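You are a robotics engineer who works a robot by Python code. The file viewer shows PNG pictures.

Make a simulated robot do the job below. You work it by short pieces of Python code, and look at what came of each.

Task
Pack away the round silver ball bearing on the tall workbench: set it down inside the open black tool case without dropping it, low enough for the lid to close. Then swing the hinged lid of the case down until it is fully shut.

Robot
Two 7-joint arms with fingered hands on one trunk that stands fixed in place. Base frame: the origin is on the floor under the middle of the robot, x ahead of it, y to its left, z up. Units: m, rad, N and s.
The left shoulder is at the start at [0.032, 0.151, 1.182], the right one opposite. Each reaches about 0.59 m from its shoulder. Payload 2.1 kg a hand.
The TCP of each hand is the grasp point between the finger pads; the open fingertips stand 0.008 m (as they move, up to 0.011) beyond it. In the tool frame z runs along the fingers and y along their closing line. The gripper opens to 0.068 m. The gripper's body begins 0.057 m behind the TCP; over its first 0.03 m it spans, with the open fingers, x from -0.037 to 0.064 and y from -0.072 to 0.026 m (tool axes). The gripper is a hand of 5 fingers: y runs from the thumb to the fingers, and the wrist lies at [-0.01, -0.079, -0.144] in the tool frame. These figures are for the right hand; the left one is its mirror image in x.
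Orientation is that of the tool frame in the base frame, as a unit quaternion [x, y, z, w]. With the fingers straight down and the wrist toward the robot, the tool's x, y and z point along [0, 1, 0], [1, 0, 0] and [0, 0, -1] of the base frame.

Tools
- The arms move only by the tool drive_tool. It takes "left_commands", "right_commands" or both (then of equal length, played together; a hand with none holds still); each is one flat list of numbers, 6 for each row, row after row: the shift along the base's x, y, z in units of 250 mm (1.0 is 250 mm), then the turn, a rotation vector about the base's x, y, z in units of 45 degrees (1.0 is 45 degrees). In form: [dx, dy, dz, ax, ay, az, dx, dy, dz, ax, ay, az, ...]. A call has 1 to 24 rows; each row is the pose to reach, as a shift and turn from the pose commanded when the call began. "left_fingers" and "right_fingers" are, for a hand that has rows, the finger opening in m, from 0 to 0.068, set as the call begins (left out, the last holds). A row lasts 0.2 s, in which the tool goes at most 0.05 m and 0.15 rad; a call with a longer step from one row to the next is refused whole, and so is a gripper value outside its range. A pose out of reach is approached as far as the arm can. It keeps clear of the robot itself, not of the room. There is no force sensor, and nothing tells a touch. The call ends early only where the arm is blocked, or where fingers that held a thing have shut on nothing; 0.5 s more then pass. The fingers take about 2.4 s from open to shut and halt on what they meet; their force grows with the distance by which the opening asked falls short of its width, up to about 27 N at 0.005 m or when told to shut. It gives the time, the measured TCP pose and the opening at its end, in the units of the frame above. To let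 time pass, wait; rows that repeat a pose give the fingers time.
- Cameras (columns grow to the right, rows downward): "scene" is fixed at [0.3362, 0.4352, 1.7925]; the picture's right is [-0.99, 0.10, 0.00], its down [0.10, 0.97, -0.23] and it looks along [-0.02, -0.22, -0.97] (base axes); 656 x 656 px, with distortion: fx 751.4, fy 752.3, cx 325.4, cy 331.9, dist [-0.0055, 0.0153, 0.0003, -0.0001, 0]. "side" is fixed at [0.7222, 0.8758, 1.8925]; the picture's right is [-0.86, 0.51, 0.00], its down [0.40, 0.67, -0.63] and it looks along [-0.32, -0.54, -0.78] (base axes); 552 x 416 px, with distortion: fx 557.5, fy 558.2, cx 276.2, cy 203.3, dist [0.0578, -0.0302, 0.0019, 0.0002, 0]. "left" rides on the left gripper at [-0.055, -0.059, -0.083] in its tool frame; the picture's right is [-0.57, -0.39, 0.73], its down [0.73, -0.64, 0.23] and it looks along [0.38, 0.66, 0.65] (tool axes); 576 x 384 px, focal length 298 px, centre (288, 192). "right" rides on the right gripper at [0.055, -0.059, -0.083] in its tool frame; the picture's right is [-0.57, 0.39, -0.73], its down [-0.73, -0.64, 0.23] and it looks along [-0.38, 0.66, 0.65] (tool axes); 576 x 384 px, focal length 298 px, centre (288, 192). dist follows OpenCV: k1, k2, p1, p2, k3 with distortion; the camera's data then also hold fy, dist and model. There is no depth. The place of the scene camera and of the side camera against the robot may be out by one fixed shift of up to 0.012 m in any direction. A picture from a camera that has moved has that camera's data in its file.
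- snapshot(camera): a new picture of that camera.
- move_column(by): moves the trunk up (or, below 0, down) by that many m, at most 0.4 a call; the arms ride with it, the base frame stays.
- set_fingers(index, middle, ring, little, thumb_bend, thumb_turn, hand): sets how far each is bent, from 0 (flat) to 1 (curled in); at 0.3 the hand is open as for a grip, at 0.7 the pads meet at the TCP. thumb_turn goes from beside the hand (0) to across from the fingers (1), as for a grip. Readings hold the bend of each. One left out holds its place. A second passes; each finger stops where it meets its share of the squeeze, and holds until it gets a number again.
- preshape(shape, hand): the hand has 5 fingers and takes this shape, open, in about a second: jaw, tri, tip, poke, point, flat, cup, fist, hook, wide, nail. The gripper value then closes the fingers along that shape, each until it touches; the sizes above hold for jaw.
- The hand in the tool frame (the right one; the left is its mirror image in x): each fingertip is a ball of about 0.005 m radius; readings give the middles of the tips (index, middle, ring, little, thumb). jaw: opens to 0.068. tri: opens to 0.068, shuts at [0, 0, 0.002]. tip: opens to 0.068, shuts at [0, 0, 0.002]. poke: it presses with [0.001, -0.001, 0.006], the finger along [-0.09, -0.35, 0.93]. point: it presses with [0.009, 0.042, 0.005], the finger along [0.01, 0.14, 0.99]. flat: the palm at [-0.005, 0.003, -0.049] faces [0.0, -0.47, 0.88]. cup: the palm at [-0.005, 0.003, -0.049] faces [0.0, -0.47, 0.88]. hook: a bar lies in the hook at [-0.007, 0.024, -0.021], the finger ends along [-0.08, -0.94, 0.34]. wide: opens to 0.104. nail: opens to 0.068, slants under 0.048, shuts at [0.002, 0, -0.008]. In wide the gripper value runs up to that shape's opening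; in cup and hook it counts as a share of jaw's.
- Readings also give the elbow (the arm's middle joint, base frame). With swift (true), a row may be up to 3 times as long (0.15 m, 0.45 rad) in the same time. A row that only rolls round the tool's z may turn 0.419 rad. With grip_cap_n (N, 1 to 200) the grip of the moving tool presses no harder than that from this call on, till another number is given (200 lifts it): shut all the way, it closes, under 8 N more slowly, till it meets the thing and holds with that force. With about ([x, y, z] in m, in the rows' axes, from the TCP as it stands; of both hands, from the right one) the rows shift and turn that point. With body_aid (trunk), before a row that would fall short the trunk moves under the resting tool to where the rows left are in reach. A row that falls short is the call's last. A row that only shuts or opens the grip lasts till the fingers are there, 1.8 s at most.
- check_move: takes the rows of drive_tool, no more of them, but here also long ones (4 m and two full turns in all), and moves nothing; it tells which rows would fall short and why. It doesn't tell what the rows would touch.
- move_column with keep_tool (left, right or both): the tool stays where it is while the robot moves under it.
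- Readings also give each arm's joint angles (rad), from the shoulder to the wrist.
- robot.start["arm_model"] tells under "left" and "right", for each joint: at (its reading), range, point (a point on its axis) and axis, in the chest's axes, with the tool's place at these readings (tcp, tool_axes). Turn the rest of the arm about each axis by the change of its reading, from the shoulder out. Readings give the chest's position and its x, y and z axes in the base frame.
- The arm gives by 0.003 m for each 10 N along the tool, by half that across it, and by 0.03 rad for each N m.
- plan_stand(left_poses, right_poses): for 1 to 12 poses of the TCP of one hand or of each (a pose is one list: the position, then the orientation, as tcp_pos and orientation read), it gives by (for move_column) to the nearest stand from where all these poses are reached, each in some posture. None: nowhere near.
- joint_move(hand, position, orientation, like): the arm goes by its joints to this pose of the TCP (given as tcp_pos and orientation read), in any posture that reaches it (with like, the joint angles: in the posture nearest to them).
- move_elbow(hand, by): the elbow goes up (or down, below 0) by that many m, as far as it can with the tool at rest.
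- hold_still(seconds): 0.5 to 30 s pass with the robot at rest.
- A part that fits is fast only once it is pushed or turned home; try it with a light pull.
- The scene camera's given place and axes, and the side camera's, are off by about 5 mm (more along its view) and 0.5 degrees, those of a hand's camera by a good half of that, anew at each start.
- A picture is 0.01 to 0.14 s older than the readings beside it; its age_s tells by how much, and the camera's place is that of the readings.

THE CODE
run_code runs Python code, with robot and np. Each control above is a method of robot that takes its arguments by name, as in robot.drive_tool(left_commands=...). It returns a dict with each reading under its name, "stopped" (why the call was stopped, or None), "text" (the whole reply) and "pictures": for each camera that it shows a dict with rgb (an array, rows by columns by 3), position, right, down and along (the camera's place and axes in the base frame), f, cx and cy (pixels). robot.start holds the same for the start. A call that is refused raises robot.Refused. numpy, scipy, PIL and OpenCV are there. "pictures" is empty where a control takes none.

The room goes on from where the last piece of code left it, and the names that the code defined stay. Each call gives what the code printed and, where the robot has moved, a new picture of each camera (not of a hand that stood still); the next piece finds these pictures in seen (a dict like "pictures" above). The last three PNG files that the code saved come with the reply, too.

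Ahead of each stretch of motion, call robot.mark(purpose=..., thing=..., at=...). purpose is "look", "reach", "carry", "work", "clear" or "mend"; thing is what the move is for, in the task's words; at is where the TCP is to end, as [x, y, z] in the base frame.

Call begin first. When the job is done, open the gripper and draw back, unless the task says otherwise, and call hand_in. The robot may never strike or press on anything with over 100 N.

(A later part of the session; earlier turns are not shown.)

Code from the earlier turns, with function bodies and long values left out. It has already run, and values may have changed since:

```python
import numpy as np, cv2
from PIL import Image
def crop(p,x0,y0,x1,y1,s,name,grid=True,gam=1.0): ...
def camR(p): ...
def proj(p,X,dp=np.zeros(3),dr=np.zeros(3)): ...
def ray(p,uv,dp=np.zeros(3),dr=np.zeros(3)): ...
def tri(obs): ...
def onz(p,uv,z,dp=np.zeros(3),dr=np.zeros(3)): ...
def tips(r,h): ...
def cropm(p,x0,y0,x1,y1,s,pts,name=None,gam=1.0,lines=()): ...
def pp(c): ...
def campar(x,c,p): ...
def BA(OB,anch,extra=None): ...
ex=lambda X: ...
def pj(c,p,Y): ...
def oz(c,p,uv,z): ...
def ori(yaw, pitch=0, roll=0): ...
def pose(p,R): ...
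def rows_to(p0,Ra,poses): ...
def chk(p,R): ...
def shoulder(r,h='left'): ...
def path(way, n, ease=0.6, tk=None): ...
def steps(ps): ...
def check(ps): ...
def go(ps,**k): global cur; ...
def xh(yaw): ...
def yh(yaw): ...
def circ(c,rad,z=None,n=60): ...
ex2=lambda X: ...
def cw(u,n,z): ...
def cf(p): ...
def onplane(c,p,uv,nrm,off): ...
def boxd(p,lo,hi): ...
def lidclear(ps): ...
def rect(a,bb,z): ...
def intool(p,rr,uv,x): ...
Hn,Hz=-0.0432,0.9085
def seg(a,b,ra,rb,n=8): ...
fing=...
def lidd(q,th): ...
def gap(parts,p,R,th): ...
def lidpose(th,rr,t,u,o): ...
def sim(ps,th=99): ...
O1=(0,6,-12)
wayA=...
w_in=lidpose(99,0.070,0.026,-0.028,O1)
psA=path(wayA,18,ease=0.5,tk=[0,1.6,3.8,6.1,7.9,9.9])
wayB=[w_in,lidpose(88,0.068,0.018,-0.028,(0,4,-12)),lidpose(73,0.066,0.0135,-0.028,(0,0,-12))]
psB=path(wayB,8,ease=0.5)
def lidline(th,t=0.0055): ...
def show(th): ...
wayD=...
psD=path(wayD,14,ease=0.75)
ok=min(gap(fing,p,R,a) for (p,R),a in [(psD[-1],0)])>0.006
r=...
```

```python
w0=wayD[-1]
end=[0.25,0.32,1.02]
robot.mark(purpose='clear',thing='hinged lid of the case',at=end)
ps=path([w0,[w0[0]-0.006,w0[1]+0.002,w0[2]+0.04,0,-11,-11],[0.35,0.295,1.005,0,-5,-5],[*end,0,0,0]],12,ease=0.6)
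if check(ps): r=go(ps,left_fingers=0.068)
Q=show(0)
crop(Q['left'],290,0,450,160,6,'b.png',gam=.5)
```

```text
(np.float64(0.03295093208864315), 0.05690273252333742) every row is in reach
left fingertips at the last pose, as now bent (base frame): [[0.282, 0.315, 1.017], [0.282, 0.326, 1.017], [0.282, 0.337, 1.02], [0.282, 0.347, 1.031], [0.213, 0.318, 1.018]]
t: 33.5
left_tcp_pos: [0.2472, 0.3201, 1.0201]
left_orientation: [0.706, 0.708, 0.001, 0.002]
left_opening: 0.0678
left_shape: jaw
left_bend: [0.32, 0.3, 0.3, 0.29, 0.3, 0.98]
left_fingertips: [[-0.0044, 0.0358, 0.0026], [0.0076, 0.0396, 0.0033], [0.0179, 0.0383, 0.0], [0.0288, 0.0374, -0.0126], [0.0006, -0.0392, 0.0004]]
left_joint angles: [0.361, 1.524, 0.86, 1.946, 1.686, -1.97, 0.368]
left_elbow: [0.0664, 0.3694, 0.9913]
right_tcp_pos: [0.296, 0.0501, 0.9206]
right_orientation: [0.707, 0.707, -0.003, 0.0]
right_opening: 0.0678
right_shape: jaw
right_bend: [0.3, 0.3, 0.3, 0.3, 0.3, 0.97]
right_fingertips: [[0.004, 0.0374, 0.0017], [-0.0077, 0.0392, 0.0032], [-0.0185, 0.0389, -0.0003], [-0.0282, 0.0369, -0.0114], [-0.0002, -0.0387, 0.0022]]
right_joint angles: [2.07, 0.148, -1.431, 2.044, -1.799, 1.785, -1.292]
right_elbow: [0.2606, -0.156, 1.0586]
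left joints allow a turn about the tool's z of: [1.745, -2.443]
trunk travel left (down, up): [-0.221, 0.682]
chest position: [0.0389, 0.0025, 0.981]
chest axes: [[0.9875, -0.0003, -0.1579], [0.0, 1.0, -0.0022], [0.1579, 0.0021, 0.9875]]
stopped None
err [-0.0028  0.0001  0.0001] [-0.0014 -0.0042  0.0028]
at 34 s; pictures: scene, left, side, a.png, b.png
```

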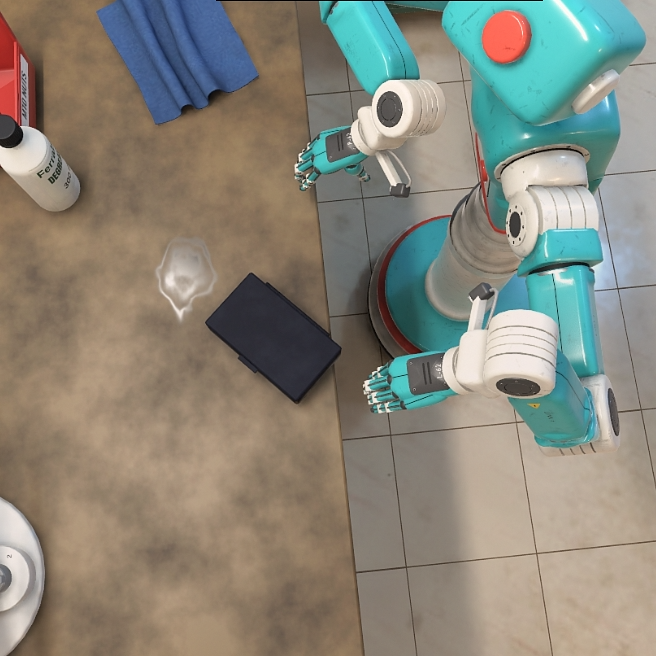

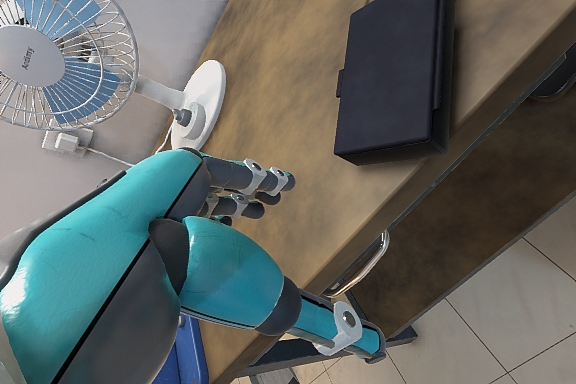

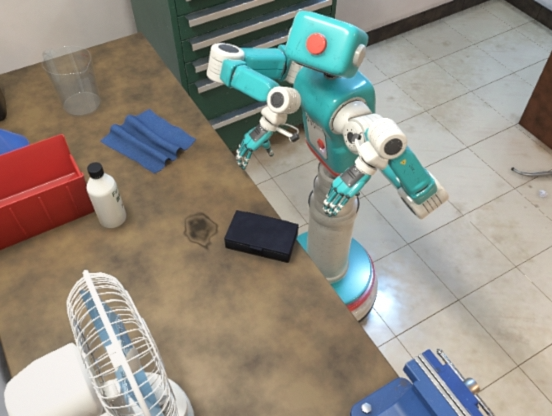

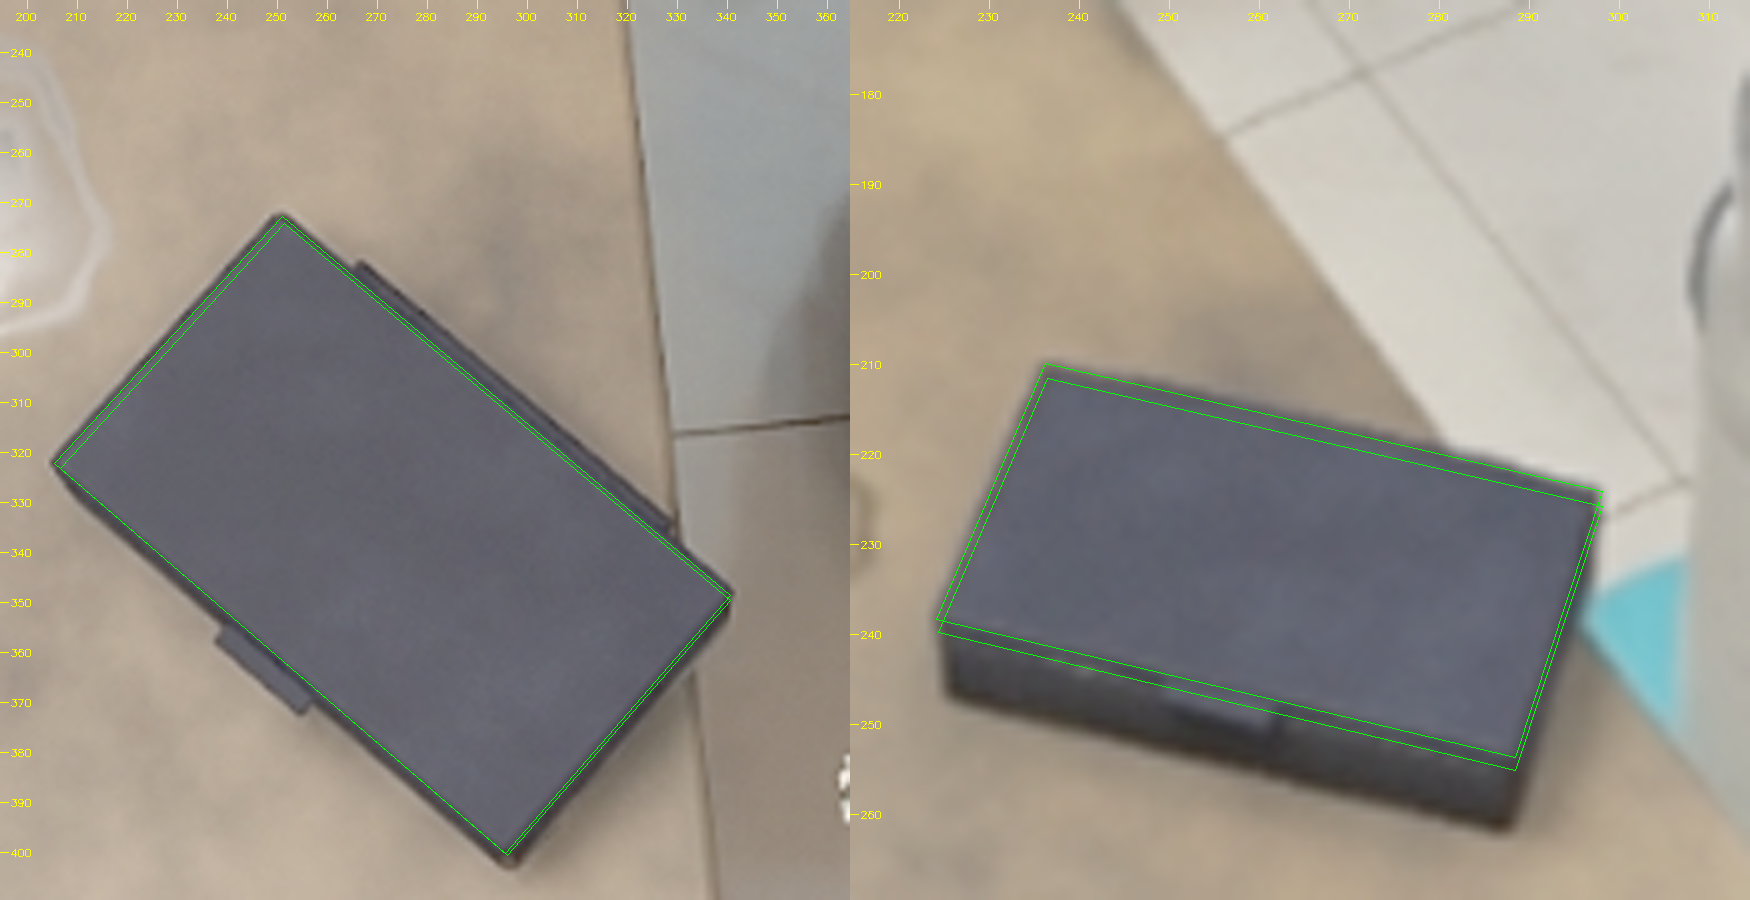

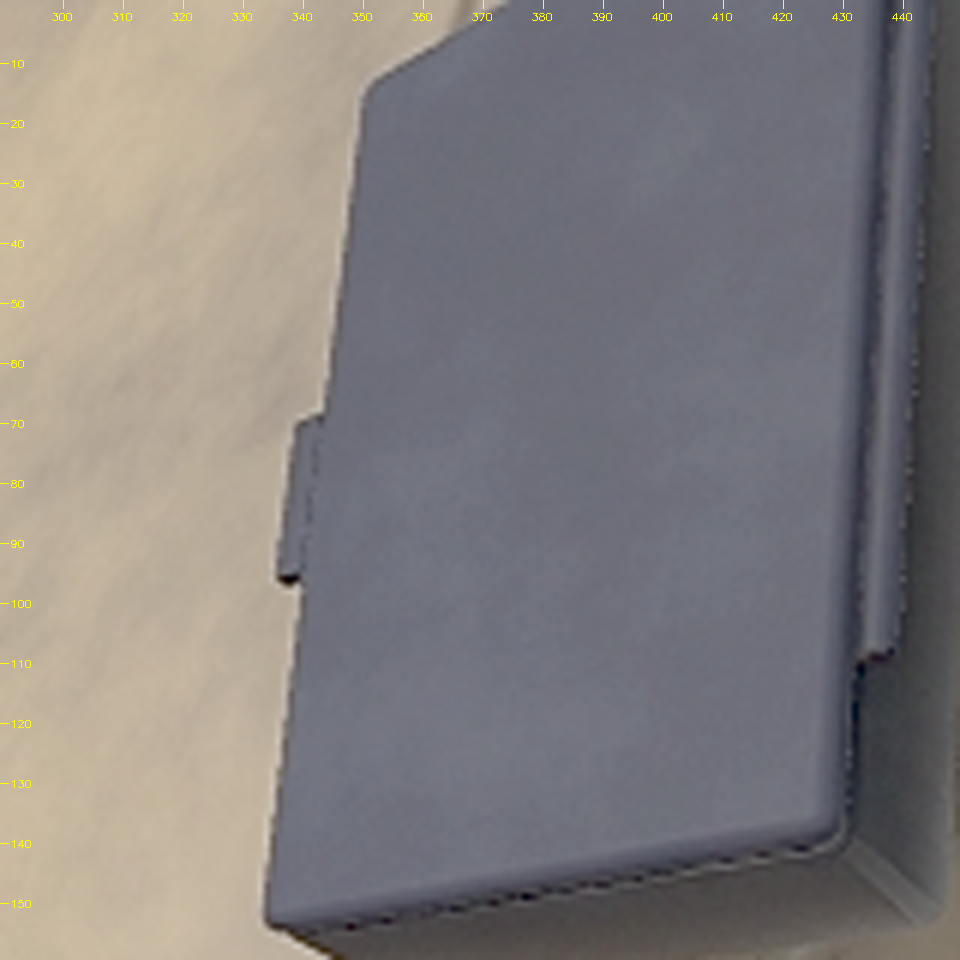

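Request:
hand_in()

```text
Handed in.
```

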